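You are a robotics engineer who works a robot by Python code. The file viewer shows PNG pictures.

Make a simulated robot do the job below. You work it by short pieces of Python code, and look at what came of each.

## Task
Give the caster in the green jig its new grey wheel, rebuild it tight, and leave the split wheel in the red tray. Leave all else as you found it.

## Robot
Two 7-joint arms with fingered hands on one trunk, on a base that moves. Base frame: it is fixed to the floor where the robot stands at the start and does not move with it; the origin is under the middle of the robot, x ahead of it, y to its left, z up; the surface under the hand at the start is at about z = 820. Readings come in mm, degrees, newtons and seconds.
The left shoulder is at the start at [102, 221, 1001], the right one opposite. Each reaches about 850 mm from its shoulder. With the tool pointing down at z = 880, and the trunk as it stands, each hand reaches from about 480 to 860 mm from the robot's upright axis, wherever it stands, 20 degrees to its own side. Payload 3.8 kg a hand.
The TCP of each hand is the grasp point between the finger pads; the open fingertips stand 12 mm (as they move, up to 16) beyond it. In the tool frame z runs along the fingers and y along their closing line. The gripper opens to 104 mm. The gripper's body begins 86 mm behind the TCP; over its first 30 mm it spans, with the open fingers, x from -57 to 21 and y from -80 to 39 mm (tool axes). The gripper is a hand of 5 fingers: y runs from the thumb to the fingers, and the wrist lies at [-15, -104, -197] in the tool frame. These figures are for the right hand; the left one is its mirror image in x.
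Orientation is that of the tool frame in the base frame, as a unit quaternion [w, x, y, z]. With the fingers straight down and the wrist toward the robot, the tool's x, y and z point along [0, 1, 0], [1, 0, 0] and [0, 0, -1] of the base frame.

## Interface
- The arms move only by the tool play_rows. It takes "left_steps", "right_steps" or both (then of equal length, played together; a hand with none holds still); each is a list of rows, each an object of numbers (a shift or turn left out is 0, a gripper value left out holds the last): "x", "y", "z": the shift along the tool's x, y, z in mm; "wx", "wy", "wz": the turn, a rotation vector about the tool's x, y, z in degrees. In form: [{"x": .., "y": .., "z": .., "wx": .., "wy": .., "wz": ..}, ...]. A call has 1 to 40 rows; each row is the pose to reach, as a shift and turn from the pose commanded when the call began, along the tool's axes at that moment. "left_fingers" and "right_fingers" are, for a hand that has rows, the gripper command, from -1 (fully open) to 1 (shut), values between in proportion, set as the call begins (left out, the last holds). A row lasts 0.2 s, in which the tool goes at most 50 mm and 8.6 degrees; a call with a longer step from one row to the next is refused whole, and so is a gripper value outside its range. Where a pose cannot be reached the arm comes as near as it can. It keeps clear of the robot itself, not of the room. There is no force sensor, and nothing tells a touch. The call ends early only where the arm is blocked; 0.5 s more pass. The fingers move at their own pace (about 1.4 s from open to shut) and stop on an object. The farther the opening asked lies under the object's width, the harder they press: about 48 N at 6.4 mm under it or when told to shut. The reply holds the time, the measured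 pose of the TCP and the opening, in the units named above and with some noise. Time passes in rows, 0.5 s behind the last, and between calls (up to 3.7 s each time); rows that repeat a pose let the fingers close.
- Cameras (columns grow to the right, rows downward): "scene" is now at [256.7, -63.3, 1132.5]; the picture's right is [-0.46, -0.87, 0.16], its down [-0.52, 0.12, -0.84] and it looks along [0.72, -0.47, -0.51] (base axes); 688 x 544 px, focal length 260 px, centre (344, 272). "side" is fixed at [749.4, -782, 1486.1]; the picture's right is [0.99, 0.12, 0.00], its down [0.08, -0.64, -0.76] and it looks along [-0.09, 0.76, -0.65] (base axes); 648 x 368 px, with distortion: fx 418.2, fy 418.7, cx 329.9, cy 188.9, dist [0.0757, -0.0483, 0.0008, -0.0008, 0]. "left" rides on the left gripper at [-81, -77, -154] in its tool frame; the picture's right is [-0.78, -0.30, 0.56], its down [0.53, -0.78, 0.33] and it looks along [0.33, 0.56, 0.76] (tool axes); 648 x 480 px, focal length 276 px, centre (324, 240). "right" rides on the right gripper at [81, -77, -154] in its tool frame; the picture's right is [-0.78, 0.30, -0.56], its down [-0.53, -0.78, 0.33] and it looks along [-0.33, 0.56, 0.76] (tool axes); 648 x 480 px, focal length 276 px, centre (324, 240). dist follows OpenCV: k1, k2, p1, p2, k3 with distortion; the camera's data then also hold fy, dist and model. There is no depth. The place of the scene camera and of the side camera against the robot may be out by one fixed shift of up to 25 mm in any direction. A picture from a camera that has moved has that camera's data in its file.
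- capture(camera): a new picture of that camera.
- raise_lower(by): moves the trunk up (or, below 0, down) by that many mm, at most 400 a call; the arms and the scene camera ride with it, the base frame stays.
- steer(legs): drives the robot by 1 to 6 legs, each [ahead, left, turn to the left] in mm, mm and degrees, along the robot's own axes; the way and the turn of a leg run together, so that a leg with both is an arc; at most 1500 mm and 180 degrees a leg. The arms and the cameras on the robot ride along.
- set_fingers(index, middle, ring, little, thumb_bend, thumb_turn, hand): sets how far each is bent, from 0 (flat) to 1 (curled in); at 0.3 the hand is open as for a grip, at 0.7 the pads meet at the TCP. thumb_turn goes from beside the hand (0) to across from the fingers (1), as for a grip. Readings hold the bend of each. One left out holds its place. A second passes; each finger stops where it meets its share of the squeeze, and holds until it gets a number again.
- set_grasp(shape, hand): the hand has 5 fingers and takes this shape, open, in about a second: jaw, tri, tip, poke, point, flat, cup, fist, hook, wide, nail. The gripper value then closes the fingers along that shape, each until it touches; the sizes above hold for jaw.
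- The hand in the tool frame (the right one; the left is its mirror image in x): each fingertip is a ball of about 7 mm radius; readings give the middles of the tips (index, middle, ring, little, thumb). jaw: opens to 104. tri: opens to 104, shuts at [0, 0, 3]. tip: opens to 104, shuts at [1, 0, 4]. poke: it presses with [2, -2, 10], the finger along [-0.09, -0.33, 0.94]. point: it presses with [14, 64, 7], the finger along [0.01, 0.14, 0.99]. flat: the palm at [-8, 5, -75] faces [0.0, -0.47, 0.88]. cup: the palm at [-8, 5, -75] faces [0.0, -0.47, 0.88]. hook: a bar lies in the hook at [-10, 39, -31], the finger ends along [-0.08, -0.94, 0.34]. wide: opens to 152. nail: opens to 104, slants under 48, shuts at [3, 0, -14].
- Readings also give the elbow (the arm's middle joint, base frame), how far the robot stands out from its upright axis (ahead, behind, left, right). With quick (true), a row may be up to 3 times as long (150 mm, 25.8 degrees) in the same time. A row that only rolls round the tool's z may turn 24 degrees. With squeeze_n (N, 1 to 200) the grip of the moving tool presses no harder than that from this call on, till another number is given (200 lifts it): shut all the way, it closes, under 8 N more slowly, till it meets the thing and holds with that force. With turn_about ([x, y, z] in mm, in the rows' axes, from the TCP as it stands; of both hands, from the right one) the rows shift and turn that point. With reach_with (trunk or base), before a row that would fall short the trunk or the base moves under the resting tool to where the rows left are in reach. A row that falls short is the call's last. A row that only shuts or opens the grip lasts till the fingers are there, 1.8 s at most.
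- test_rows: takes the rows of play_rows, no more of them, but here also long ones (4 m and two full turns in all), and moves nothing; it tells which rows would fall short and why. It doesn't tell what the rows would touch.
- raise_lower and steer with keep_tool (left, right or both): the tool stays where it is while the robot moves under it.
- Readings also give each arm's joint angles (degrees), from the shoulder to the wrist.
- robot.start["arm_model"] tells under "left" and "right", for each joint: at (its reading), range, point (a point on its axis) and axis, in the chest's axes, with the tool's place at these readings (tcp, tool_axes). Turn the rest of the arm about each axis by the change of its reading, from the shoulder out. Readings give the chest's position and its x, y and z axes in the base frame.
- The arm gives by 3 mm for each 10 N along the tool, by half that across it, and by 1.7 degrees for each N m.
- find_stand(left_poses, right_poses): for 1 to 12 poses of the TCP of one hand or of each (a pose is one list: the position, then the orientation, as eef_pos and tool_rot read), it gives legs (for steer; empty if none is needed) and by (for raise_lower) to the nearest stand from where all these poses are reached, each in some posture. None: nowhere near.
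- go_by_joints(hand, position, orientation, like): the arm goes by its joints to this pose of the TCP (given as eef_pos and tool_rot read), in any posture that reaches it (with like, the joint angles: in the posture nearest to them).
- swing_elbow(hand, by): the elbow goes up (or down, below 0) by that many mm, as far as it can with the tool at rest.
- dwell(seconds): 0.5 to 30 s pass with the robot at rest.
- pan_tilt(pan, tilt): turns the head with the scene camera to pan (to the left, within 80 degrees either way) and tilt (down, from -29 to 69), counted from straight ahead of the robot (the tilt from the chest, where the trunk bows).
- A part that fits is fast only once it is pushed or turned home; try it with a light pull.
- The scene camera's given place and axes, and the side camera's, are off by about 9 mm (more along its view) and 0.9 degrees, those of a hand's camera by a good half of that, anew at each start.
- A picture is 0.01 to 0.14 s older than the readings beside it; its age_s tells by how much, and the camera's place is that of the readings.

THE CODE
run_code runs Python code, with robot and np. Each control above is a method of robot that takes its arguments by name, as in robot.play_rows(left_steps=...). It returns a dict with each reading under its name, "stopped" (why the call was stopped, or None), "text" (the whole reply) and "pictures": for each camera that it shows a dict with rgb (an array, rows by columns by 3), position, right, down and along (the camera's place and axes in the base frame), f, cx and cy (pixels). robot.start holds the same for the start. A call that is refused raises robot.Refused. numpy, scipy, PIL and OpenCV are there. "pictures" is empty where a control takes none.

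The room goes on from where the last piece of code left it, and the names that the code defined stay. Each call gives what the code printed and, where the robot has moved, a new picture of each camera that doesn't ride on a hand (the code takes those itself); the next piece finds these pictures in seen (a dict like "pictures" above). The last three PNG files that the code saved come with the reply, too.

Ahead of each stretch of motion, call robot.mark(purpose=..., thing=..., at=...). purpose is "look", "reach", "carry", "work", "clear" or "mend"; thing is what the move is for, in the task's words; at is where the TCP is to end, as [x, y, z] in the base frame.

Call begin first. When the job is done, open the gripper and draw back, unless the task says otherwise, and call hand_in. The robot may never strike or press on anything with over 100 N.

Request:
begin()

```text
The code runs in /workdir/runs/start0.
time: 0.0
left_eef_pos: [494.2, -51.9, 1009.3]
left_tool_rot: [0.0, 0.707, 0.707, 0.0]
left_gripper_width: 103.7
left_shape: jaw
left_bend: [0.3, 0.3, 0.3, 0.3, 0.3, 0.97]
left_fingertips: [[-6.0, 57.8, 2.9], [11.0, 59.5, 4.2], [27.5, 60.0, 0.1], [43.4, 56.8, -18.6], [-0.1, -58.7, 2.3]]
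left_joint angles: [115.4, 11.1, -61.2, 101.8, 62.4, -115.2, 76.7]
left_elbow: [388.9, 253.0, 1047.1]
right_eef_pos: [371.2, -465.6, 948.7]
right_tool_rot: [0.0, 0.707, 0.707, 0.0]
right_gripper_width: 103.6
right_shape: jaw
right_bend: [0.3, 0.3, 0.3, 0.3, 0.3, 0.97]
right_fingertips: [[5.6, 58.2, 3.1], [-11.2, 58.6, 4.1], [-28.1, 59.0, -0.4], [-43.0, 57.6, -19.4], [-0.1, -58.9, 2.4]]
right_joint angles: [64.3, 146.7, -45.7, 125.0, -43.3, 44.8, 165.6]
right_elbow: [-48.7, -398.4, 1181.1]
trunk travel left (down, up): [-100.0, 356.0]
robot x, y, heading: [0.6, -3.9, 0.2]
stands out: [570.0, 333.0, 315.0, 528.0]
chest position: [64.5, -0.4, 1014.2]
chest axes: [[0.9459, 0.0, -0.3245], [0.0, 1.0, 0.0001], [0.3245, -0.0001, 0.9459]]
head pan, tilt: [-29.1, 14.7]
at 0 s; pictures: scene, side
```

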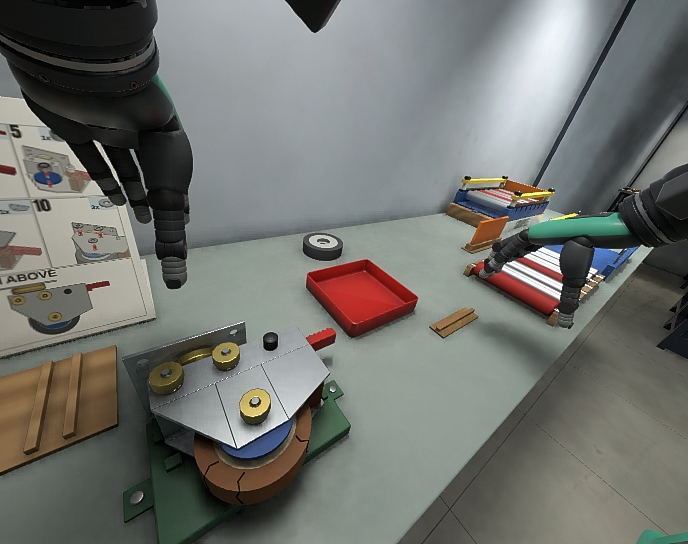

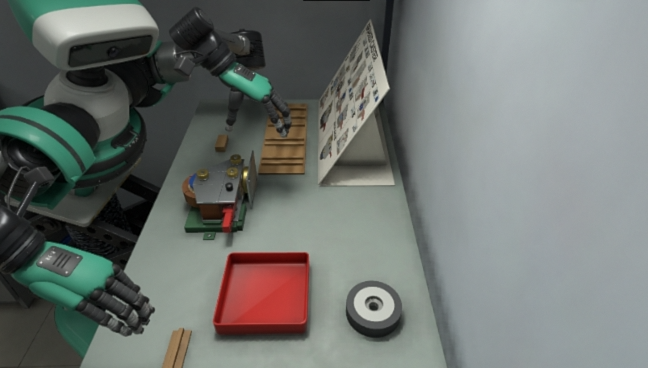

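```python
import numpy as np, cv2, os
from PIL import Image
print(os.getcwd())
print({k:(v if k not in('pictures','arm_model','text') else '...') for k,v in robot.start.items()})
P={}
for c in ['scene','side','left','right']:
    r=robot.capture(camera=c)
    p=r['pictures'][c]; P[c]=p
    print(c,{k:(v if k!='rgb' else v.shape) for k,v in p.items()})
def save(p,name,crop=None,s=2):
    im=p['rgb'] if isinstance(p,dict) else p
    if crop: im=im[crop[1]:crop[3],crop[0]:crop[2]]
    im=cv2.resize(im,None,fx=s,fy=s,interpolation=cv2.INTER_CUBIC)
    Image.fromarray(im).save(name)
save(P['left'],'left.png');save(P['right'],'right.png');save(P['scene'],'scene_c.png',(0,280,380,544),4)
print(robot.start['arm_model'])
```

```text
/workdir/runs/start0
{'stopped': None, 'text': '...', 'time': 0.0, 'left_eef_pos': [494.2, -51.9, 1009.3], 'left_tool_rot': [0.0, 0.707, 0.707, 0.0], 'left_gripper_width': 103.7, 'left_shape': 'jaw', 'left_bend': [0.3, 0.3, 0.3, 0.3, 0.3, 0.97], 'left_fingertips': [[-6.0, 57.8, 2.9], [11.0, 59.5, 4.2], [27.5, 60.0, 0.1], [43.4, 56.8, -18.6], [-0.1, -58.7, 2.3]], 'left_joint angles': [115.4, 11.1, -61.2, 101.8, 62.4, -115.2, 76.7], 'left_elbow': [388.9, 253.0, 1047.1], 'right_eef_pos': [371.2, -465.6, 948.7], 'right_tool_rot': [0.0, 0.707, 0.707, 0.0], 'right_gripper_width': 103.6, 'right_shape': 'jaw', 'right_bend': [0.3, 0.3, 0.3, 0.3, 0.3, 0.97], 'right_fingertips': [[5.6, 58.2, 3.1], [-11.2, 58.6, 4.1], [-28.1, 59.0, -0.4], [-43.0, 57.6, -19.4], [-0.1, -58.9, 2.4]], 'right_joint angles': [64.3, 146.7, -45.7, 125.0, -43.3, 44.8, 165.6], 'right_elbow': [-48.7, -398.4, 1181.1], 'trunk travel left (down, up)': [-100.0, 356.0], 'robot x, y, heading': [0.6, -3.9, 0.2], 'stands out': [570.0, 333.0, 315.0, 528.0], 'chest position': [64.5, -0.4, 1014.2], 'chest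 axes': [[0.9459, 0.0, -0.3245], [0.0, 1.0, 0.0001], [0.3245, -0.0001, 0.9459]], 'head pan, tilt': [-29.1, 14.7], 'pictures': '...', 'arm_model': '...'}
scene {'position': array([ 256.7,  -63.3, 1132.5]), 'right': array([-0.4602, -0.8737,  0.1578]), 'down': array([-0.5237,  0.1236, -0.8429]), 'along': array([ 0.7169, -0.4706, -0.5144]), 'f': 259.8, 'cx': 344.0, 'cy': 272.0, 'age_s': 0.083, 'rgb': (544, 688, 3)}
side {'position': array([ 749.4, -782. , 1486.1]), 'right': array([0.993 , 0.1178, 0.    ]), 'down': array([ 0.0762, -0.6426, -0.7624]), 'along': array([-0.0898,  0.7571, -0.6471]), 'f': 418.2, 'cx': 329.9, 'cy': 188.9, 'fy': 418.7, 'dist': array([ 0.0757, -0.0483,  0.0008, -0.0008,  0.    ]), 'model': 'radial', 'age_s': 0.075, 'rgb': (368, 648, 3)}
left {'position': array([ 417.1, -132.4, 1165.8]), 'right': array([-0.2964, -0.7759, -0.5569]), 'down': array([-0.7779,  0.5344, -0.3307]), 'along': array([ 0.5542,  0.3353, -0.7619]), 'f': 275.8, 'cx': 324.0, 'cy': 240.0, 'age_s': 0.092, 'rgb': (480, 648, 3)}
right {'position': array([ 296.8, -383.9, 1103.2]), 'right': array([ 0.2958, -0.7757,  0.5574]), 'down': array([-0.7776, -0.5345, -0.3311]), 'along': array([ 0.5548, -0.3355, -0.7613]), 'f': 275.8, 'cx': 324.0, 'cy': 240.0, 'age_s': 0.089, 'rgb': (480, 648, 3)}
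{'left': {'at': [115.43, 11.07, -61.17, 101.77, 62.36, -115.17, 76.68], 'range': [[-66.0, 170.0], [-23.0, 147.0], [-147.0, 147.0], [2.0, 144.0], [-164.0, 164.0], [-115.0, 115.0], [-172.0, 172.0]], 'point': [[39.7, 152.2, 0.2], [39.7, 221.2, 0.2], [117.3, 238.0, 37.1], [296.8, 251.9, 138.3], [297.5, 159.8, 196.7], [245.1, -36.6, 288.4], [290.6, -36.6, 257.6]], 'axis': [[0.0, -1.0, 0.0001], [-0.4297, 0.0001, 0.903], [-0.8862, -0.1921, -0.4216], [0.46, -0.4734, -0.7512], [0.235, 0.8808, -0.4111], [-0.5452, -0.2308, -0.8059], [-0.8283, -0.0003, 0.5603]], 'slides': [False, False, False, False, False, False, False], 'tcp': [407.8, -51.6, 135.7], 'tool_axes': [[-0.0005, 1.0, -0.0001], [0.946, 0.0005, 0.3242], [0.3242, 0.0, -0.946]]}, 'right': {'at': [64.26, 146.68, -45.68, 124.99, -43.32, 44.79, 165.62], 'range': [[-66.0, 170.0], [-23.0, 147.0], [-147.0, 147.0], [2.0, 144.0], [-164.0, 164.0], [-115.0, 115.0], [-172.0, 172.0]], 'point': [[39.7, -152.0, 0.2], [39.6, -221.0, 0.2], [-26.3, -269.1, 32.0], [-160.7, -399.1, 119.7], [-66.0, -440.9, 153.9], [150.4, -479.9, 191.4], [195.9, -479.9, 160.6]], 'axis': [[0.0, -1.0, 0.0001], [-0.4341, -0.0001, -0.9009], [-0.7528, -0.5493, 0.3628], [-0.0352, 0.5839, 0.8111], [0.9702, -0.1748, 0.1679], [0.139, 0.9687, 0.2057], [0.8284, 0.0001, -0.5601]], 'slides': [False, False, False, False, False, False, False], 'tcp': [313.2, -464.9, 38.7], 'tool_axes': [[-0.0001, 1.0, 0.0], [0.9459, 0.0001, 0.3246], [0.3246, 0.0, -0.9459]]}}
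at 0 s; pictures: left.png, right.png, scene_c.png
```

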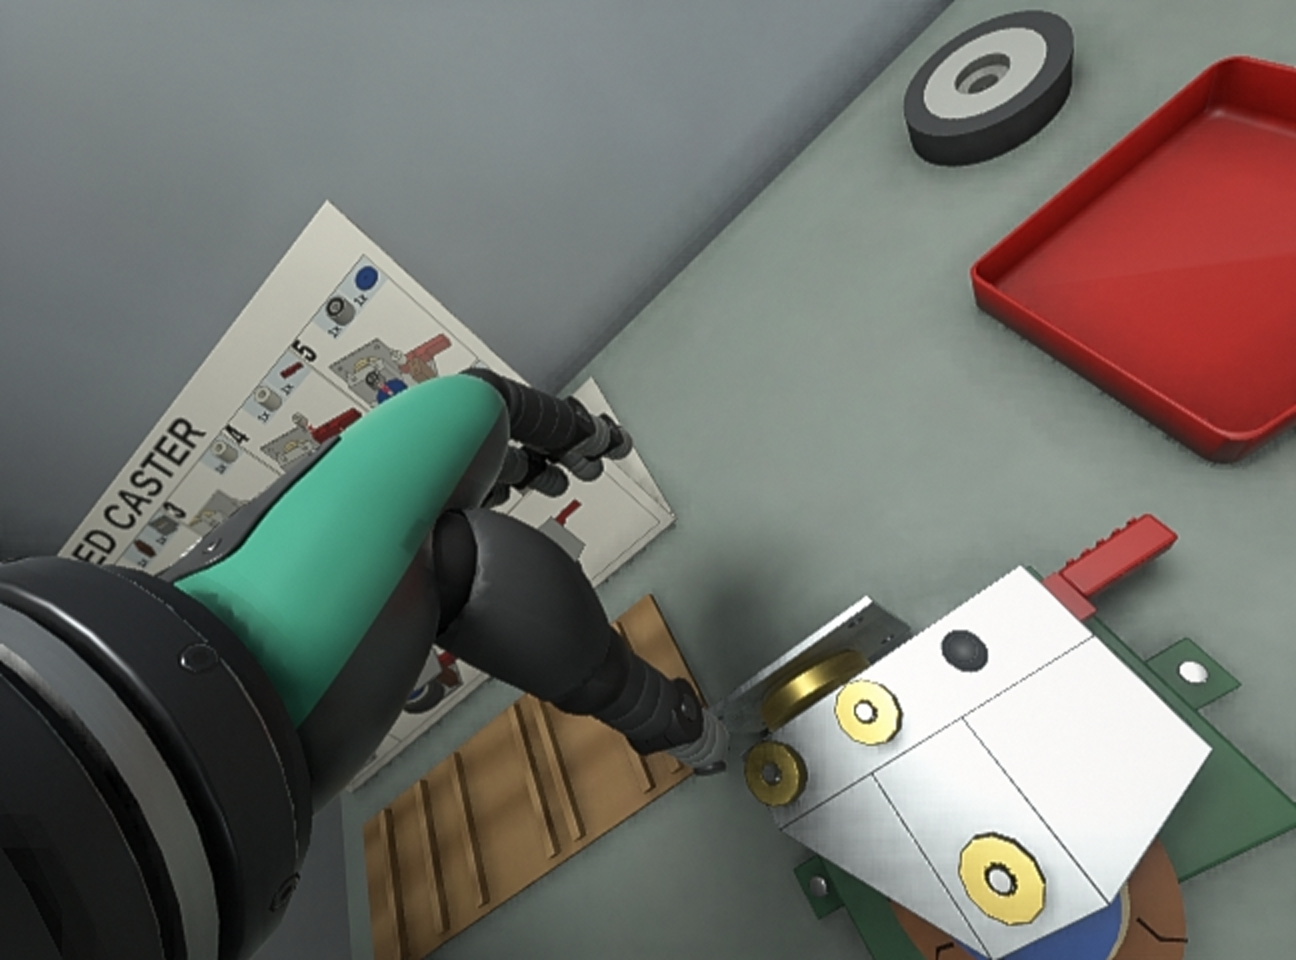

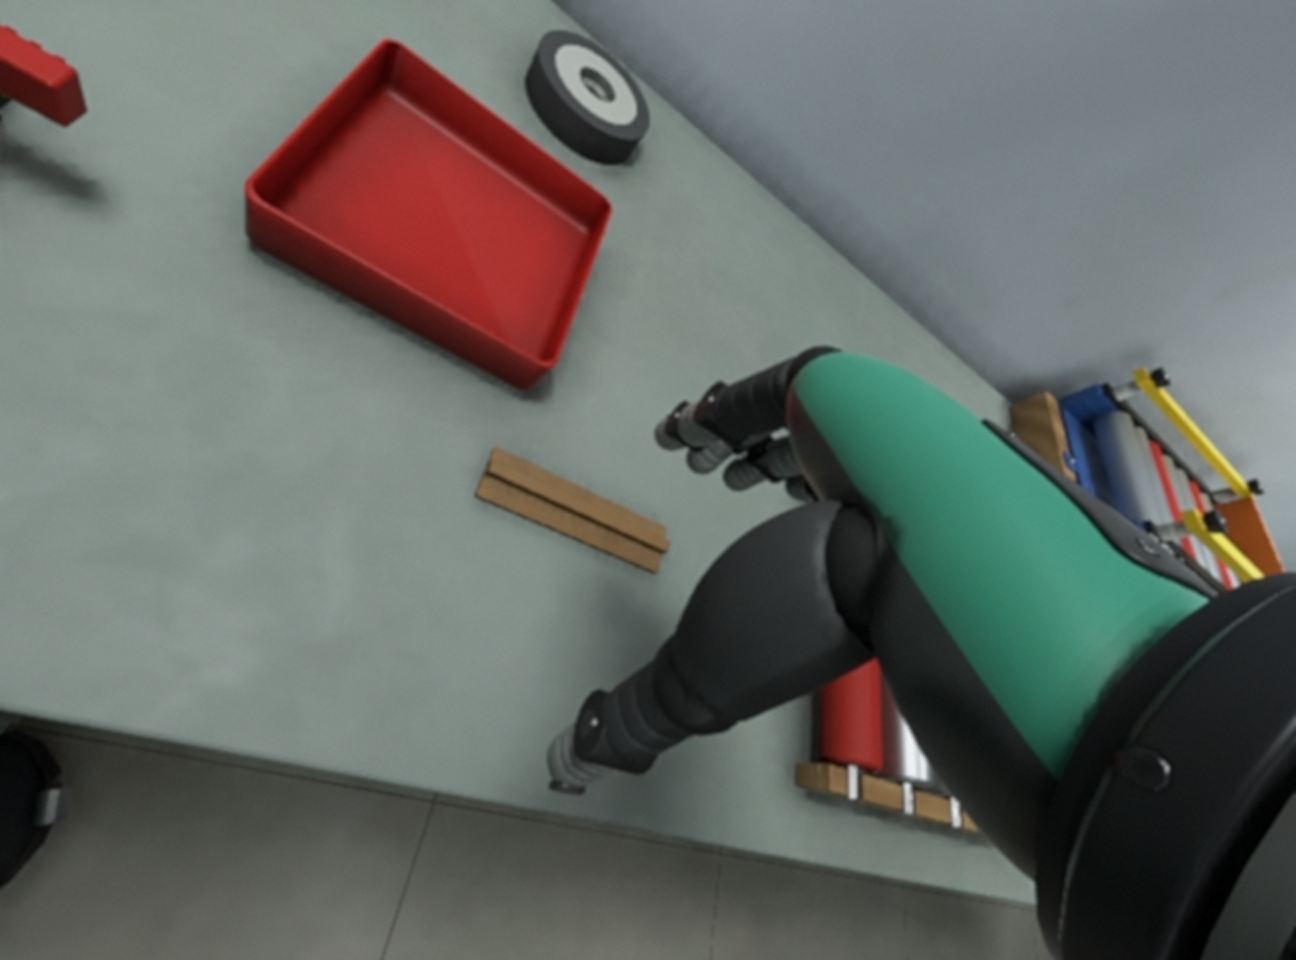

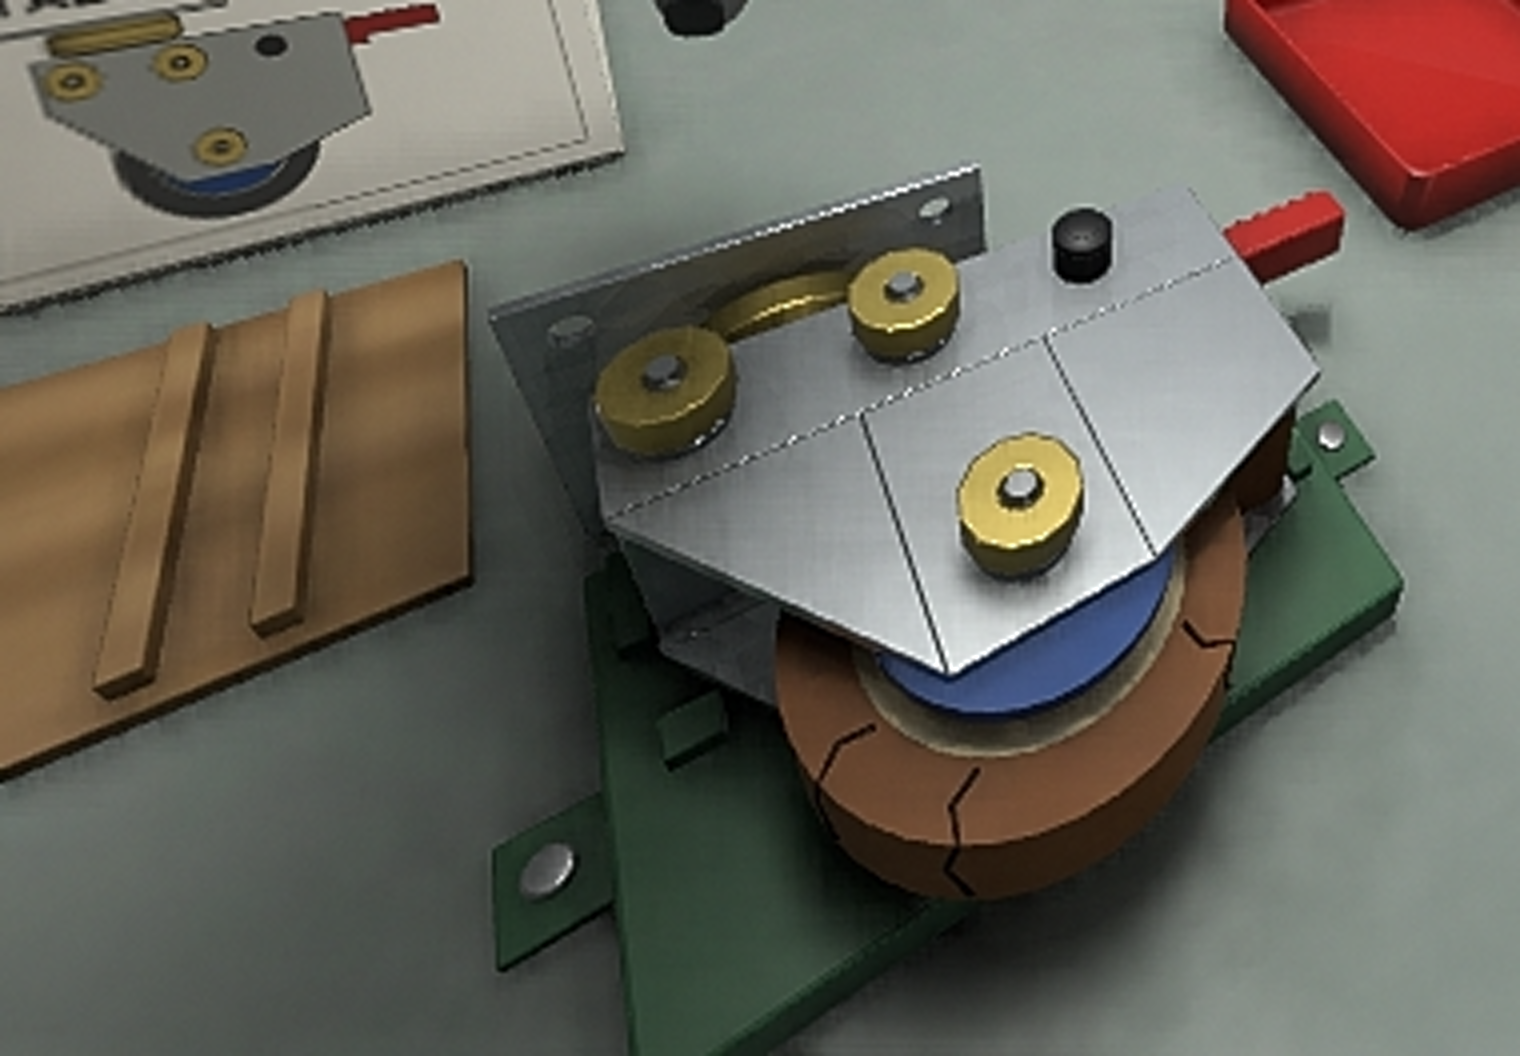

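```python
robot.mark(purpose='look',thing='the instruction sheet of the caster',at=[494.2,-51.9,1009.3])
r=robot.pan_tilt(pan=15,tilt=10)
print(r['text'])
p=robot.capture(camera='scene')['pictures']['scene']; P['scene_sheet']=p
save(p,'s.png',None,2)
```

```text
time: 1.5
left_eef_pos: [494.2, -51.9, 1009.3]
left_tool_rot: [0.0, 0.707, 0.707, 0.0]
left_gripper_width: 103.7
left_shape: jaw
left_bend: [0.3, 0.3, 0.3, 0.3, 0.3, 0.97]
left_fingertips: [[-6.0, 57.8, 2.9], [11.0, 59.5, 4.2], [27.5, 60.0, 0.1], [43.4, 56.8, -18.6], [-0.1, -58.7, 2.3]]
left_joint angles: [115.4, 11.1, -61.2, 101.8, 62.4, -115.2, 76.7]
left_elbow: [388.9, 253.0, 1047.1]
right_eef_pos: [371.2, -465.6, 948.8]
right_tool_rot: [0.0, 0.707, 0.707, 0.0]
right_gripper_width: 103.6
right_shape: jaw
right_bend: [0.3, 0.3, 0.3, 0.3, 0.3, 0.97]
right_fingertips: [[5.6, 58.2, 3.1], [-11.2, 58.6, 4.1], [-28.1, 59.0, -0.4], [-43.0, 57.6, -19.4], [-0.1, -58.9, 2.4]]
right_joint angles: [64.3, 146.7, -45.7, 125.0, -43.3, 44.8, 165.6]
right_elbow: [-48.7, -398.4, 1181.1]
trunk travel left (down, up): [-100.0, 356.0]
robot x, y, heading: [0.6, -3.9, 0.2]
stands out: [570.0, 333.0, 315.0, 528.0]
chest position: [64.5, -0.4, 1014.2]
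chest axes: [[0.9459, 0.0, -0.3245], [0.0, 1.0, 0.0001], [0.3245, -0.0001, 0.9459]]
head pan, tilt: [15.1, 10.1]
at 2 s; pictures: scene, side, s.png
```

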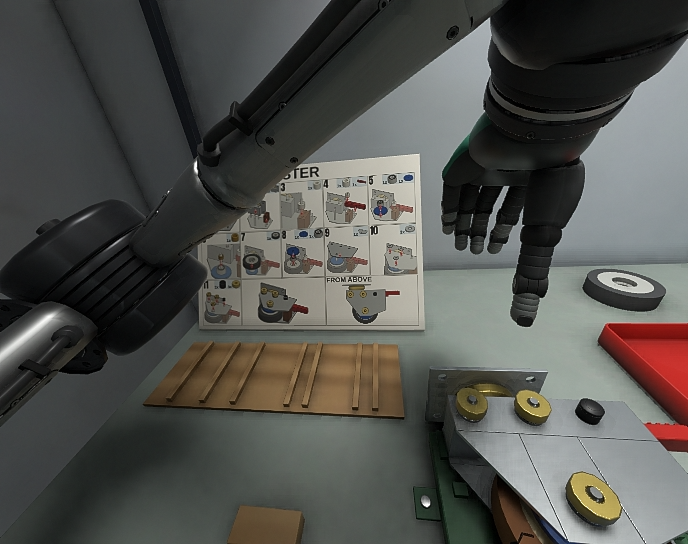

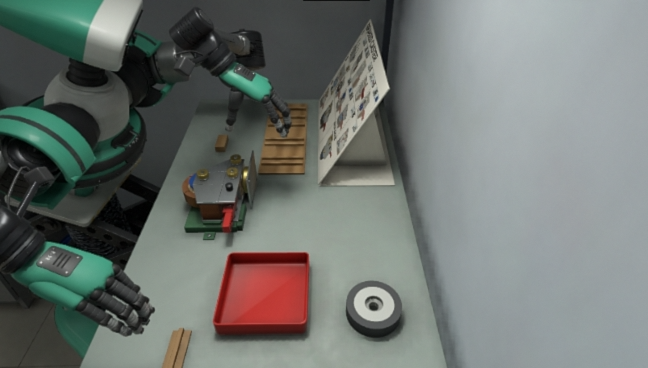

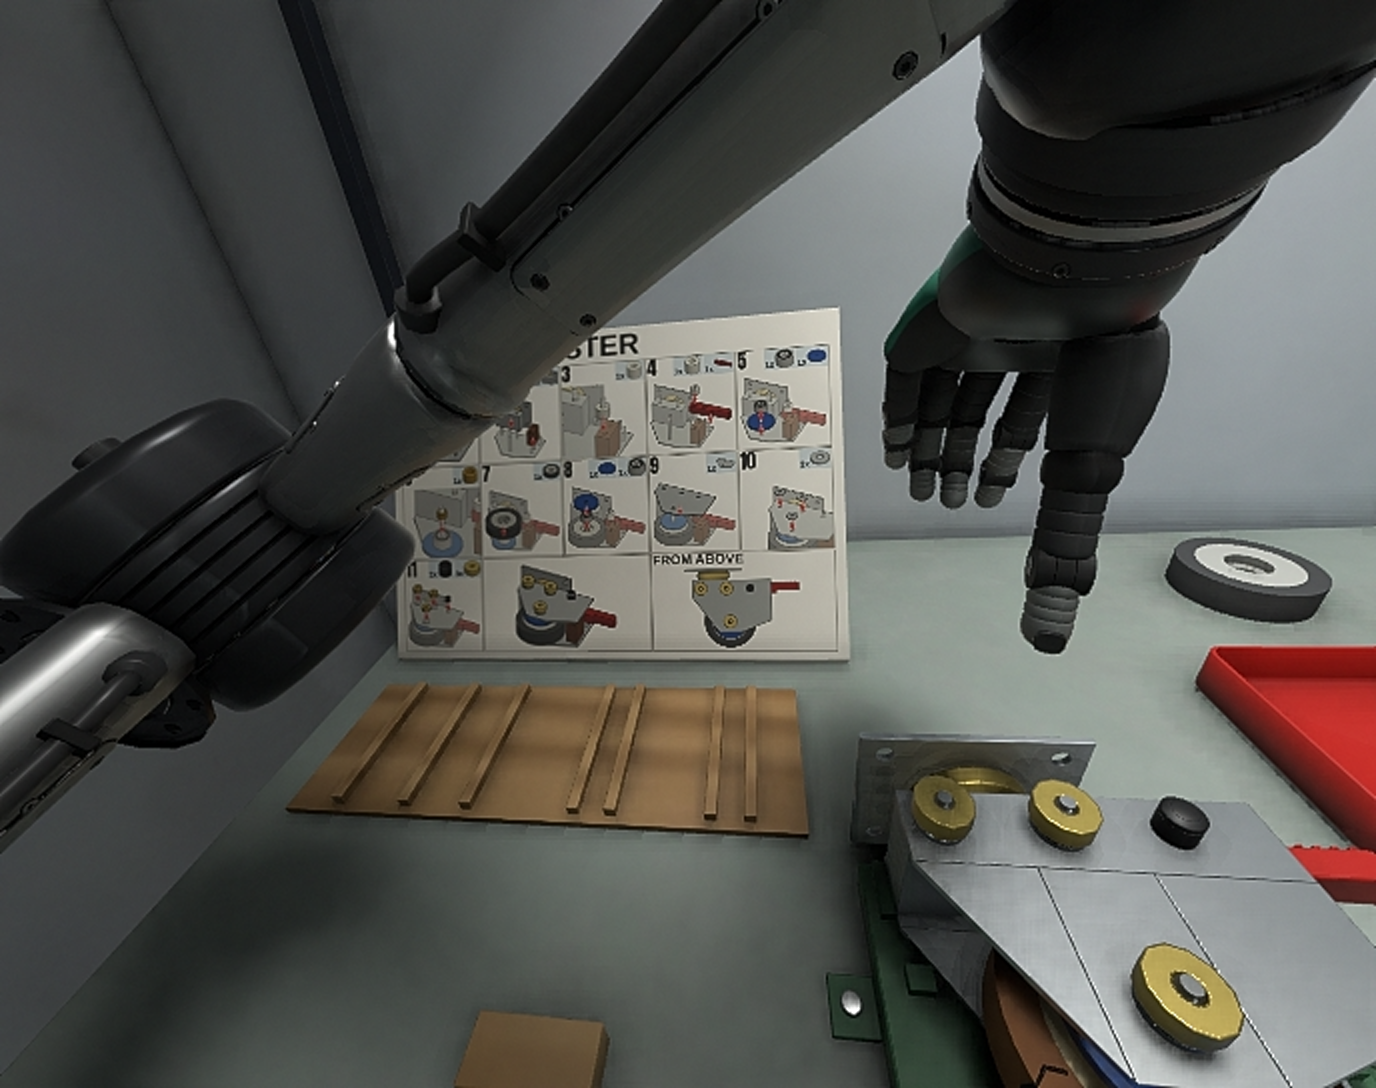

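```python
def cap(c,n=4):
    ims=[];
    for i in range(n):
        p=robot.capture(camera=c)['pictures'][c]; ims.append(p['rgb'].astype(np.float32))
    q=dict(p); q['rgb']=np.clip(np.mean(ims,0)+0.5,0,255).astype(np.uint8); return q
def save(p,name,crop=None,s=2,gamma=1.0,interp=cv2.INTER_CUBIC):
    im=p['rgb'] if isinstance(p,dict) else p
    if crop: im=im[max(crop[1],0):crop[3],max(crop[0],0):crop[2]]
    im=cv2.resize(im,None,fx=s,fy=s,interpolation=interp)
    if gamma!=1: im=(255*(im/255.)**gamma).astype(np.uint8)
    Image.fromarray(im).save(name)
p=cap('scene',8); P['scene_sheet']=p
save(p,'a.png',(195,150,430,335),6,0.8,cv2.INTER_LANCZOS4)
pl=cap('left',8);P['left']=pl
save(pl,'b.png',(20,90,300,320),5,0.8,cv2.INTER_LANCZOS4)
ps=cap('side',8);P['side']=ps
save(ps,'c.png',(160,90,420,350),5,0.8,cv2.INTER_LANCZOS4)
print(robot.capture(camera='side')['time'])
```

```text
Traceback (most recent call last):
  File "code3", line 19, in <module>
    print(robot.capture(camera='side')['time'])
          ~~~~~~~~~~~~~~~~~~~~~~~~~~~~^^^^^^^^
KeyError: 'time'
at 2 s; pictures: a.png, b.png, c.png
```

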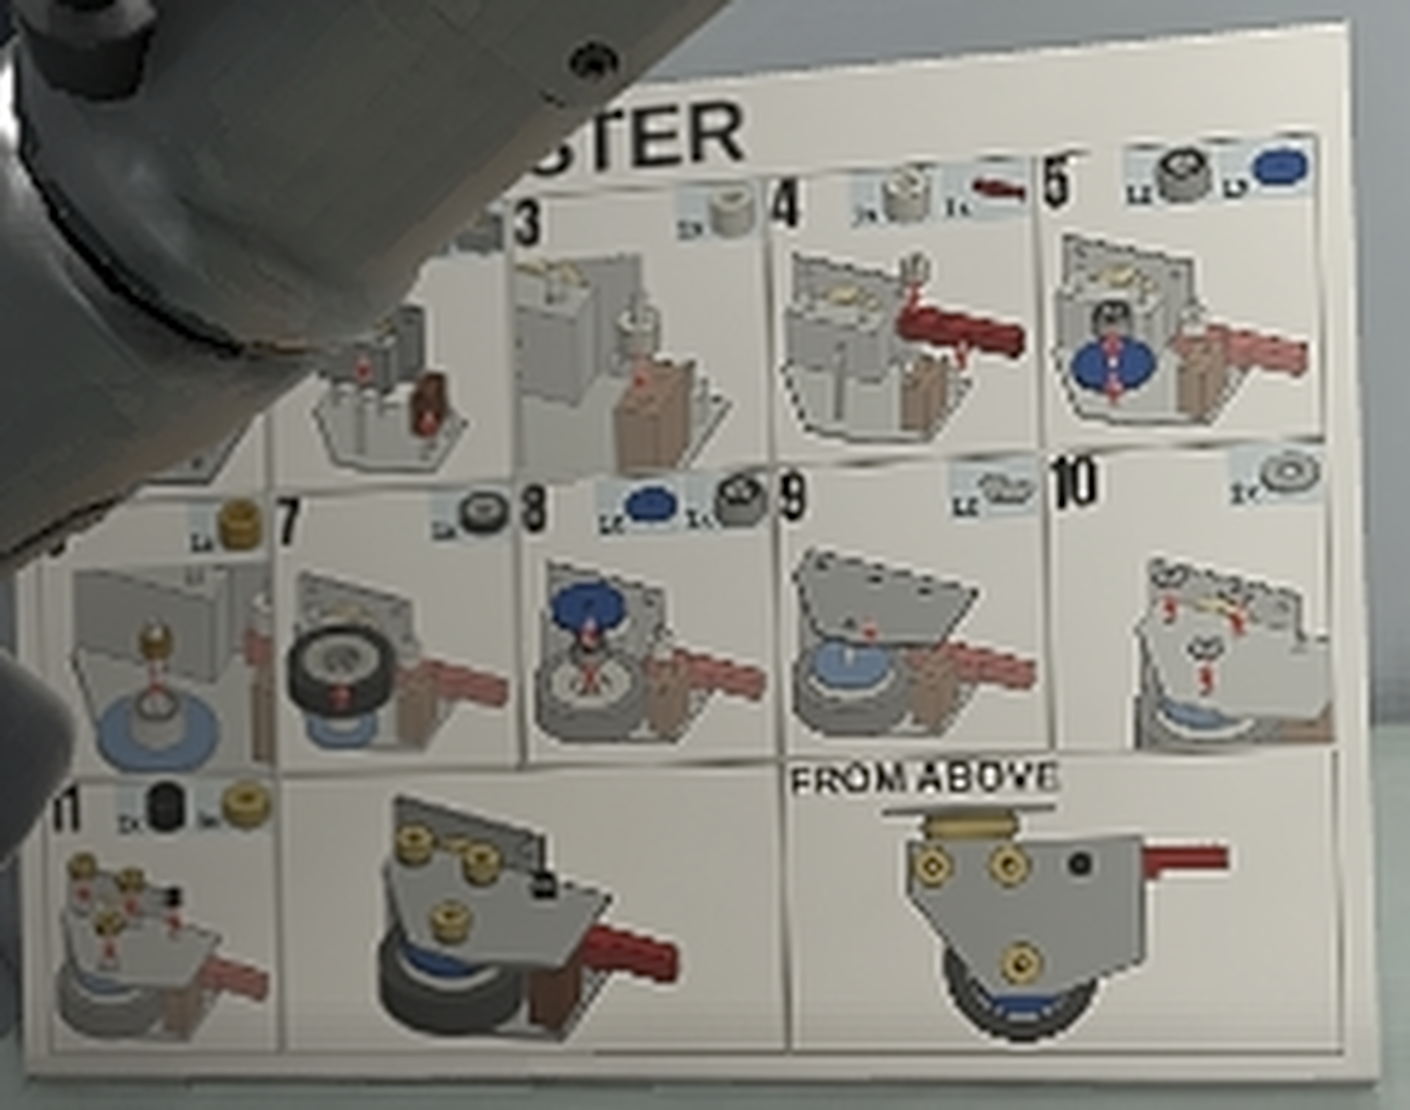

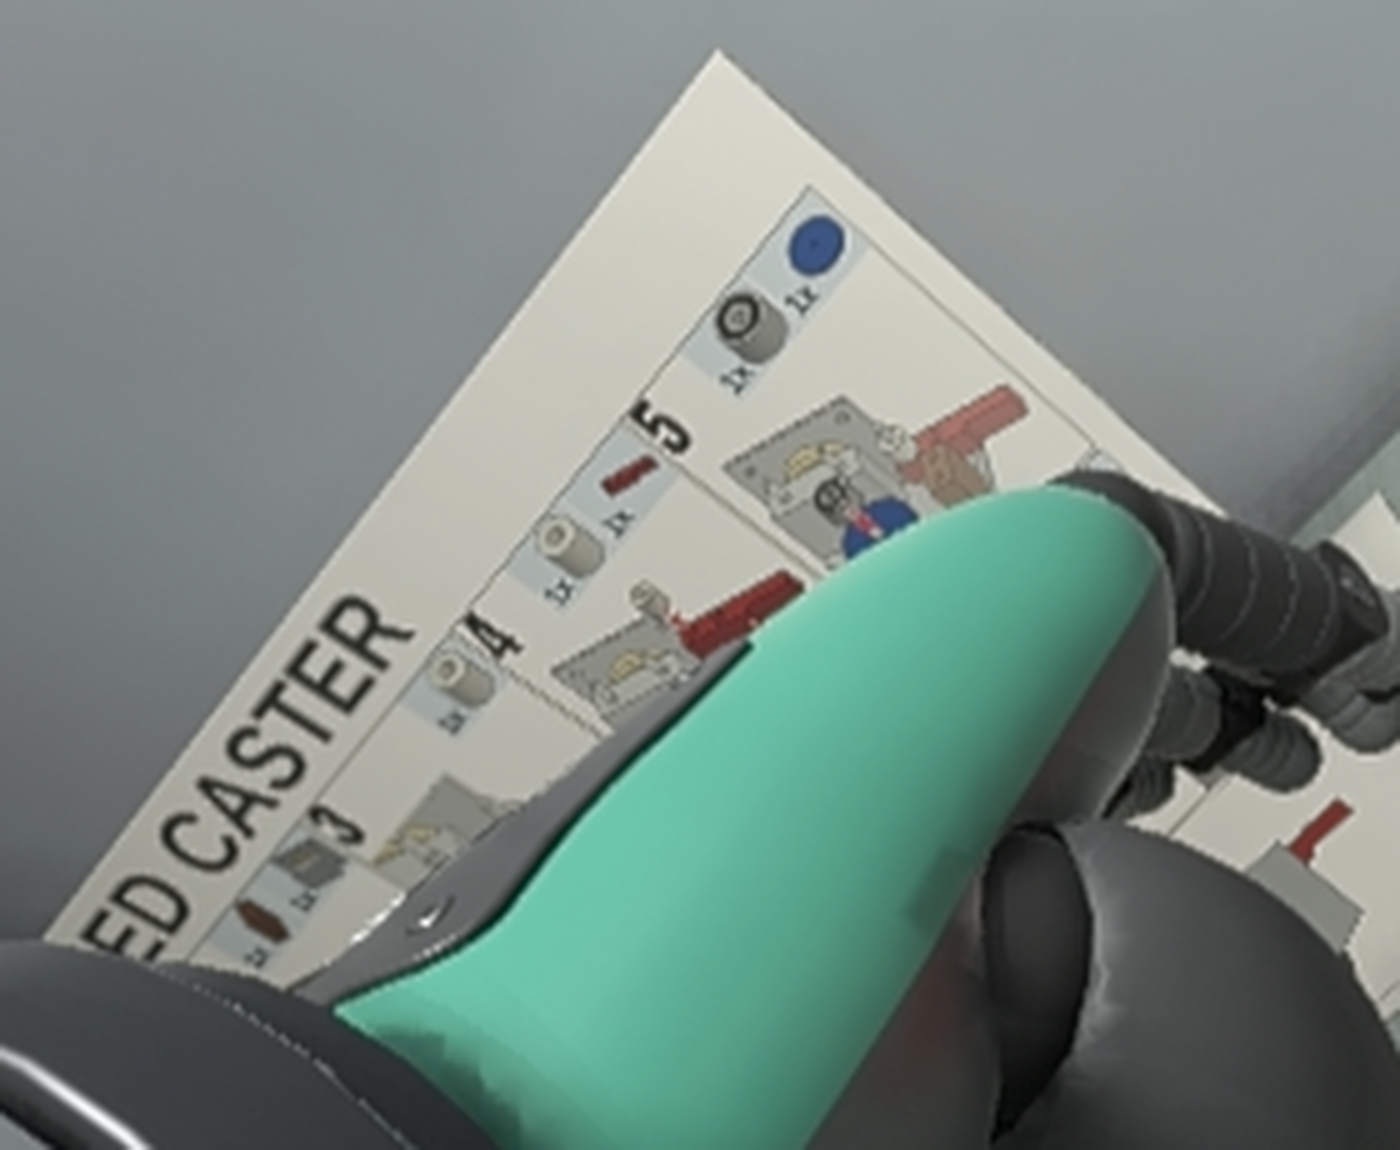

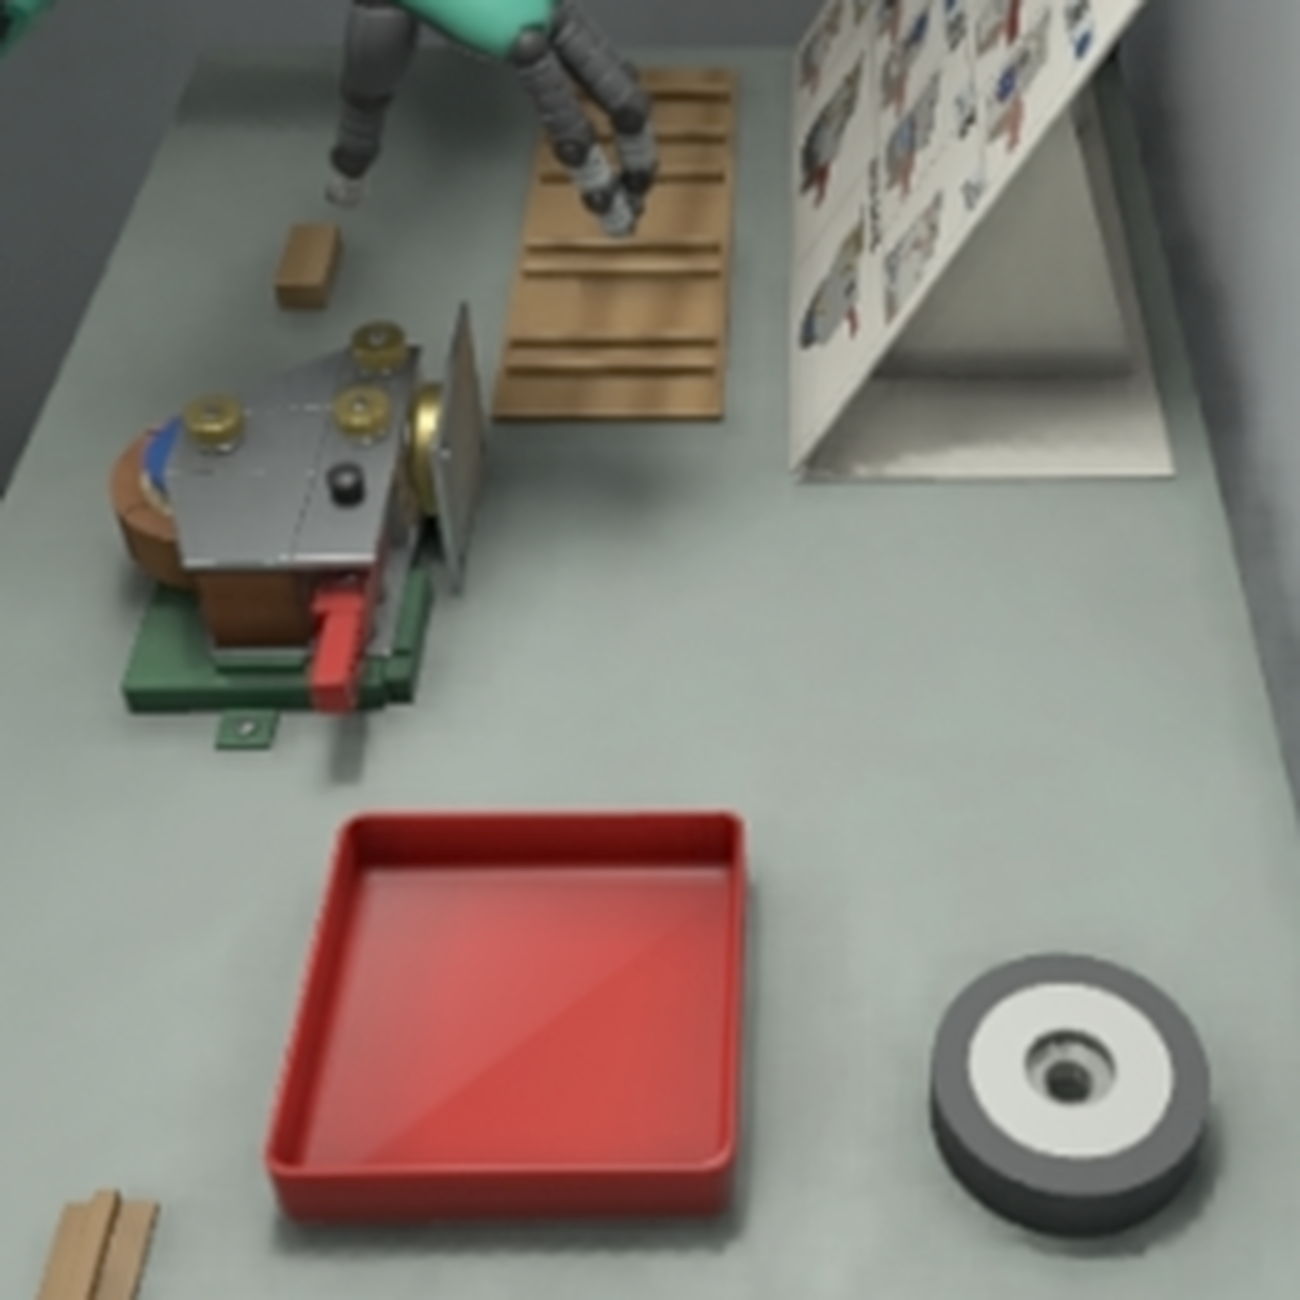

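```python
lib=r'''
import numpy as np, cv2, time, pickle
from PIL import Image
from scipy.spatial.transform import Rotation as Rot
from scipy.optimize import least_squares
np.set_printoptions(precision=2,suppress=True,linewidth=160)
def camR(p):
    M=np.array([p['right'],p['down'],p['along']],float).T
    u,_,vt=np.linalg.svd(M); return u@vt
def ray(p,u,v):
    if 'dist' in p:
        K=np.array([[p['f'],0,p['cx']],[0,p['fy'],p['cy']],[0,0,1.]])
        x,y=cv2.undistortPoints(np.array([[[u,v]]],float),K,np.array(p['dist']))[0,0]
    else: x,y=(u-p['cx'])/p['f'],(v-p['cy'])/p['f']
    d=camR(p)@np.array([x,y,1.]); return np.array(p['position'],float),d/np.linalg.norm(d)
def proj(p,X):
    X=np.asarray(X,float); c=(X-p['position'])@camR(p)
    x=c[...,0]/c[...,2]; y=c[...,1]/c[...,2]
    if 'dist' in p:
        k1,k2,p1,p2,k3=p['dist']; r2=x*x+y*y; g=1+k1*r2+k2*r2*r2+k3*r2**3
        x,y=x*g+2*p1*x*y+p2*(r2+2*x*x), y*g+p1*(r2+2*y*y)+2*p2*x*y
    return np.stack([p['cx']+p['f']*x,p['cy']+p.get('fy',p['f'])*y],-1)
def onz(p,u,v,z):
    o,d=ray(p,u,v); return o+d*(z-o[2])/d[2]
def tri(obs):
    A=np.zeros((3,3));b=np.zeros(3);rs=[]
    for p,u,v in obs:
        o,d=ray(p,u,v);M=np.eye(3)-np.outer(d,d);A+=M;b+=M@o;rs.append((o,M))
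    X=np.linalg.solve(A,b); return X,np.array([np.linalg.norm(M@(X-o)) for o,M in rs])
def q2R(q): return Rot.from_quat([q[1],q[2],q[3],q[0]]).as_matrix()
def R2q(R):
    x=Rot.from_matrix(R).as_quat(); return [float(x[3]),float(x[0]),float(x[1]),float(x[2])]
def rv(v): return Rot.from_rotvec(np.radians(v)).as_matrix()
R0=np.array([[0,1,0],[1,0,0],[0,0,-1.]]).T
def Rdown(yaw): return rv([0,0,yaw])@R0
'''
open('lib1.py','w').write(lib); exec(lib)
S0=robot.start['pictures']['scene'];S1=P['scene_sheet'];L0=P['left'];SD=P['side'];RR=P['right']
def sd(u,v): return (SD,160+u/5,90+v/5)
obs={'A':[(S0,166,372.5),(S1,943/2,800/2),(L0,385.5,386.5),sd(378,340)],
'B':[(S0,225.75,351),(S1,1067/2,803/2),(L0,432.5,355.5),sd(362,406)],
'C':[(S0,255,401),(S1,1191/2,985/2),(L0,500.5,440),sd(214,415)],
'D':[(S0,270.5,338),(S1,1184/2,813/2),(L0,481.5,324),sd(345,477)],
'plate_FR':[(S0,1190/4,280+187/4),(S1,1252/2,803/2),(L0,511,283),sd(373,562)],
'plate_NR':[(S0,1320/4,280+372/4),(L0,606,374),sd(185,562)],
'plate_N1':[(S0,1156/4,280+553/4),(L0,554,452.5)],
'plate_N2':[(S0,948/4,280+672/4),(L0,496,479)],
'plate_L':[(S0,606/4,280+520/4),(L0,390,413.5),(S1,912/2,862/2)],
'mountR':[(S0,979/4,280+167/4),(L0,433,298.5),(S1,1095/2,742/2),sd(445,452)],
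'mountL':[(S0,490/4,280+317/4),(S1,860/2,736/2),sd(464,303)],
'rackNR':[(S0,471/4,280+578/4),(S1,808/2,833/2),sd(496,415)],
'rackFR':[(S0,465/4,280+261/4),(S1,796/2,690/2),sd(724,415),(L0,326,297)],
'wheel':[(S0,323,241),(S1,1249/2,563/2),(L0,491.5,37),sd(1070,1065),(RR,298.5,42)],
'lever':[(S0,1340/4,280+200/4),(L0,584,264),sd(332,683),(RR,37,35)],
}
for k,o in obs.items():
    X,e=tri(o);print(k,X,e)
```

```text
A [440.31 -25.11 915.58] [4.82 3.19 5.84 3.64]
B [447.71 -74.59 916.35] [4.88 2.58 5.77 3.95]
C [385.85 -89.66 916.6 ] [5.16 1.21 5.47 3.45]
D [ 453.92 -119.92  913.32] [4.73 2.37 5.17 3.78]
plate_FR [ 474.52 -157.49  900.32] [3.71 3.17 5.7  3.8 ]
plate_NR [ 398.65 -167.42  900.  ] [4.95 4.12 2.79]
plate_N1 [ 367.97 -112.62  911.54] [2.82 2.82]
plate_N2 [362.2  -71.57 909.78] [3.27 3.27]
plate_L [418.77 -12.27 902.9 ] [3.11 5.08 3.59]
mountR [489.05 -98.49 912.29] [3.63 6.22 2.55 3.73]
mountL [473.7   10.06 913.49] [1.7  2.09 3.54]
rackNR [472.59  34.27 825.47] [1.04 2.05 2.23]
rackFR [585.03  48.92 826.99] [3.65 5.62 3.52 8.21]
wheel [ 776.4  -332.45  852.72] [8.01 8.46 9.25 6.35 3.45]
lever [ 467.7  -208.43  879.76] [6.69 5.51 4.74 3.16]
at 2 s; pictures: none, as the robot has not moved
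```

```python
lib2=r'''
AM=robot.start['arm_model']
def fk(hand,q,chest=None,full=False):
    m=AM[hand]; R=np.eye(3); t=np.zeros(3); pts=[];axs=[]
    for i in range(7):
        a=np.array(m['axis'][i]);a=a/np.linalg.norm(a);p=np.array(m['point'][i])
        pts.append(R@p+t);axs.append(R@a)
        Ri=Rot.from_rotvec(a*np.radians(q[i]-m['at'][i])).as_matrix()
        t=R@(p-Ri@p)+t;R=R@Ri
    Rt=np.array(m['tool_axes']).T;u,_,vt=np.linalg.svd(Rt);Rt=u@vt
    X=R@np.array(m['tcp'])+t;Rt=R@Rt;pts=np.array(pts);axs=np.array(axs)
    if chest is not None:
        cp,cR=chest;X=cR@X+cp;Rt=cR@Rt;pts=pts@cR.T+cp;axs=axs@cR.T
    return (X,Rt,pts,axs) if full else (X,Rt)
def ik(hand,X,R,q0,chest,marg=3,it=60,center=0.02):
    rg=np.array(AM[hand]['range']);lo=rg[:,0]+marg;hi=rg[:,1]-marg;q=np.clip(np.array(q0,float),lo,hi);mid=(lo+hi)/2;half=(hi-lo)/2
    for k in range(it):
        x,r,pts,axs=fk(hand,q,chest,True)
        e=np.r_[(X-x)/200,Rot.from_matrix(R@r.T).as_rotvec()]
        if np.linalg.norm(e)<1e-3 and k>2: break
        J=np.vstack([np.cross(axs,x-pts).T/200,axs.T])
        w=np.ones(7)
        for _ in range(3):
            Jw=J*w;Jp=(w[:,None]*Jw.T)@np.linalg.inv(Jw@Jw.T+1e-4*np.eye(6))
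            g=-center*((q-mid)/half)**5*(w>0.5)
            dq=np.degrees(Jp@e+(np.eye(7)-Jp@J)@g*(k<it-15))
            bad=((q<=lo+1e-6)&(dq<0))|((q>=hi-1e-6)&(dq>0))
            if not (bad&(w>0.5)).any():break
            w[bad]=1e-3
        s=max(1,np.abs(dq).max()/15);q=np.clip(q+dq/s,lo,hi)
    x,r=fk(hand,q,chest);err=np.linalg.norm(np.r_[(X-x)/200,Rot.from_matrix(R@r.T).as_rotvec()])
    return q,err
def chest_of(r): return (np.array(r['chest position']),np.array(r['chest axes']).T)
'''
open('lib2.py','w').write(lib2); exec(lib2)
ch=chest_of(robot.start)
for h in ['left','right']:
    X,R,pts,axs=fk(h,AM[h]['at'],ch,True);print(X,R,pts,sep='\n')
def rollrange(hand,X,chest,q0):
    q,e=ik(hand,X,Rdown(0),q0,chest,it=150,center=0.2)
    if e>5e-3: return None
    out=[]
    for sgn in(-1,1):
        qq=q.copy();y=0
        while abs(y)<300:
            q2,e=ik(hand,X,Rdown(y+sgn*10),qq,chest,center=0.1)
            if e>5e-3 or np.abs(q2-qq).max()>35:break
            qq=q2;y+=sgn*10
        out.append((y,qq.round()))
    return q.round(),out
for dz,pitch in[(0,18.9),(100,10),(200,0),(300,0),(350,0)]:
    c=(np.array([64.5-(18.9-pitch)*2,0,1014+dz]),rv([0,pitch,0]))
    for X in [(440,-25,910),(386,-90,910)]:
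        print(dz,X,rollrange('right',np.array(X),c,AM['right']['at']))
```

```text
[ 494.27  -52.01 1010.22]
[[-0.  1. -0.]
 [ 1.  0.  0.]
 [ 0. -0. -1.]]
[[ 102.12  151.8  1001.52]
 [ 102.12  220.8  1001.53]
 [ 187.49  237.6  1011.25]
 [ 390.12  251.49 1048.73]
 [ 409.73  159.38 1103.74]
 [ 389.93  -37.03 1207.46]
 [ 422.97  -37.03 1163.56]]
[ 373.31 -465.3   949.13]
[[-0.  1.  0.]
 [ 1.  0.  0.]
 [ 0.  0. -1.]]
[[ 102.12 -152.4  1001.49]
 [ 102.02 -221.4  1001.52]
 [  50.01 -269.5  1052.98]
 [ -48.66 -399.51 1179.53]
 [  52.01 -441.32 1181.15]
 [ 268.87 -480.32 1146.39]
 [ 301.92 -480.32 1102.49]]
0 (440, -25, 910) (array([-41., 144.,  85., 131.,  80., -87.,  95.]), [(0, array([-41., 144.,  85., 131.,  80., -87.,  95.])), (130, array([-50., 144.,  82.,  99., 142., -79., -71.]))])
0 (386, -90, 910) None
100 (440, -25, 910) None
100 (386, -90, 910) None
200 (440, -25, 910) None
200 (386, -90, 910) None
300 (440, -25, 910) None
300 (386, -90, 910) None
350 (440, -25, 910) None
350 (386, -90, 910) None
at 2 s; pictures: none, as the robot has not moved
```

```python
lib3=r'''
_C={}
def _prep(hand):
    if hand not in _C:
        m=AM[hand];A=np.array(m['axis']);A/=np.linalg.norm(A,axis=1)[:,None]
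        K=np.array([[[0,-a[2],a[1]],[a[2],0,-a[0]],[-a[1],a[0],0]] for a in A])
        Rt=np.array(m['tool_axes']).T;u,_,vt=np.linalg.svd(Rt)
        _C[hand]=(A,K,K@K,np.array(m['point']),np.array(m['at']),np.array(m['tcp']),u@vt)
    return _C[hand]
def fkb(hand,Q):
    A,K,K2,Pn,at,tcp,Rt=_prep(hand);n=len(Q);R=np.tile(np.eye(3),(n,1,1));t=np.zeros((n,3));pts=[];axs=[]
    for i in range(7):
        pts.append(R@Pn[i]+t);axs.append(R@A[i]);th=np.radians(Q[:,i]-at[i])[:,None,None]
        Ri=np.eye(3)+np.sin(th)*K[i]+(1-np.cos(th))*K2[i]
        t=np.einsum('nij,nj->ni',R,Pn[i]-Ri@Pn[i])+t;R=R@Ri
    return R@tcp+t,R@Rt,np.stack(pts,1),np.stack(axs,1)
def ikb(hand,X,R,Q,chest,marg=3,it=40,center=0.1):
    cp,cR=chest;X=(X-cp)@cR;R=cR.T@R
    rg=np.array(AM[hand]['range']);lo=rg[:,0]+marg;hi=rg[:,1]-marg;Q=np.clip(Q,lo,hi);mid=(lo+hi)/2;half=(hi-lo)/2
    for k in range(it+1):
        x,r,pts,axs=fkb(hand,Q)
        e=np.concatenate([(X-x)/200,Rot.from_matrix(R@r.transpose(0,2,1)).as_rotvec()],1)
        if k==it:break
        J=np.concatenate([np.cross(axs,x[:,None]-pts)/200,axs],2).transpose(0,2,1)
        w=np.ones_like(Q)
        for _ in range(2):
            Jw=J*w[:,None];Jp=(w[:,:,None]*Jw.transpose(0,2,1))@np.linalg.inv(Jw@Jw.transpose(0,2,1)+1e-4*np.eye(6))
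            g=-center*((Q-mid)/half)**5*(w>.5)*(k<it*0.6)
            dq=np.degrees((Jp@e[...,None]+(np.eye(7)-Jp@J)@g[...,None])[...,0])
            w[((Q<=lo+1e-6)&(dq<0))|((Q>=hi-1e-6)&(dq>0))]=1e-3
        s=np.maximum(1,np.abs(dq).max(1)/15);Q=np.clip(Q+dq/s[:,None],lo,hi)
    return Q,np.linalg.norm(e,axis=1),pts@cR.T+cp
'''
open('lib3.py','w').write(lib3); exec(lib3)
def ranges(hand,Xs,chest,q0,y0=30):
    Xs=np.array(Xs,float);n=len(Xs)
    Q,e,pts=ikb(hand,Xs,Rdown(y0),np.tile(q0,(n,1)).astype(float),chest,it=80)
    ok0=e<5e-3;res=[]
    for sgn in(-1,1):
        ok=ok0.copy();QQ=Q.copy();Y=np.full(n,y0)
        for k in range(1,26):
            Q2,e,_=ikb(hand,Xs,Rdown(y0+sgn*10*k),QQ,chest,it=16)
            ok&=(e<5e-3)&(np.abs(Q2-QQ).max(1)<35);Y[ok]=y0+sgn*10*k;QQ[ok]=Q2[ok]
            if not ok.any():break
        res.append(Y)
    return ok0,res[0],res[1],Q,pts
xs=[400,450,500,550,600];ys=[100,0,-100,-200,-300]
q0=np.array([64.3,100,-45.7,100,-43.3,44.8,60])
for dz,pitch in[(0,18.9),(150,18.9),(150,0),(250,0),(350,0)]:
    c=(np.array([64.5-(18.9-pitch)*2,0,1014+dz]),rv([0,pitch,0]))
    Xs=[(x,y,910) for x in xs for y in ys]
    ok,a,b,Q,pts=ranges('right',Xs,c,q0,60)
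    print('dz',dz,pitch)
    for i,x in enumerate(xs): print(x,[ (f'{a[i*5+j]}..{b[i*5+j]}' if ok[i*5+j] else '-') for j in range(5)])
    print(Q[12],pts[12,3])
```

```text
dz 0 18.9
400 ['-', '-', '50..180', '50..300', '20..290']
450 ['-', '-', '-', '60..310', '20..310']
500 ['-', '-', '-', '60..310', '50..170']
550 ['60..150', '60..160', '60..180', '60..170', '40..150']
600 ['50..120', '50..140', '60..140', '50..140', '40..120']
[  63.62   19.64  -13.23  117.08 -116.51  112.    169.  ] [ 317.67 -312.71  824.7 ]
dz 150 18.9
400 ['-', '60..310', '-', '60..290', '40..280']
450 ['60..310', '50..310', '40..310', '30..310', '20..310']
500 ['60..190', '50..310', '40..310', '20..310', '40..310']
550 ['60..150', '50..310', '40..310', '50..310', '40..310']
600 ['50..120', '40..140', '30..180', '20..310', '40..310']
[  46.06   35.03  -24.37  120.1  -119.16   87.05  166.35] [ 238.46 -378.55  944.78]
dz 150 0
400 ['-', '50..310', '40..310', '40..310', '10..300']
450 ['60..200', '50..310', '40..310', '20..310', '40..310']
500 ['60..160', '50..310', '40..310', '50..310', '40..310']
550 ['50..130', '50..160', '40..310', '50..310', '40..310']
600 ['50..100', '40..120', '30..130', '20..130', '10..120']
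[  39.04   42.67  -38.54  111.44 -111.9    75.17  166.82] [ 227.43 -405.32 1002.43]
dz 250 0
400 ['60..310', '50..310', '40..310', '20..310', '40..310']
450 ['60..180', '50..310', '40..310', '20..310', '40..310']
500 ['60..150', '50..310', '40..310', '20..310', '40..310']
550 ['50..120', '40..140', '30..180', '20..310', '40..310']
600 ['50..90', '40..110', '30..120', '40..120', '30..100']
[  26.77   38.24  -37.37  105.04 -119.98   67.13  158.02] [ 195.69 -387.58 1060.22]
dz 350 0
400 ['60..190', '50..310', '40..310', '20..310', '40..310']
450 ['60..150', '50..310', '40..310', '20..310', '40..310']
500 ['50..120', '50..150', '30..310', '20..310', '10..310']
550 ['50..100', '40..120', '30..130', '20..130', '30..110']
600 ['50..70', '40..90', '30..100', '20..90', '30..80']
[  22.07   34.4   -41.44   92.74 -122.06   55.43  149.05] [ 181.65 -369.76 1139.13]
at 2 s; pictures: none, as the robot has not moved
```

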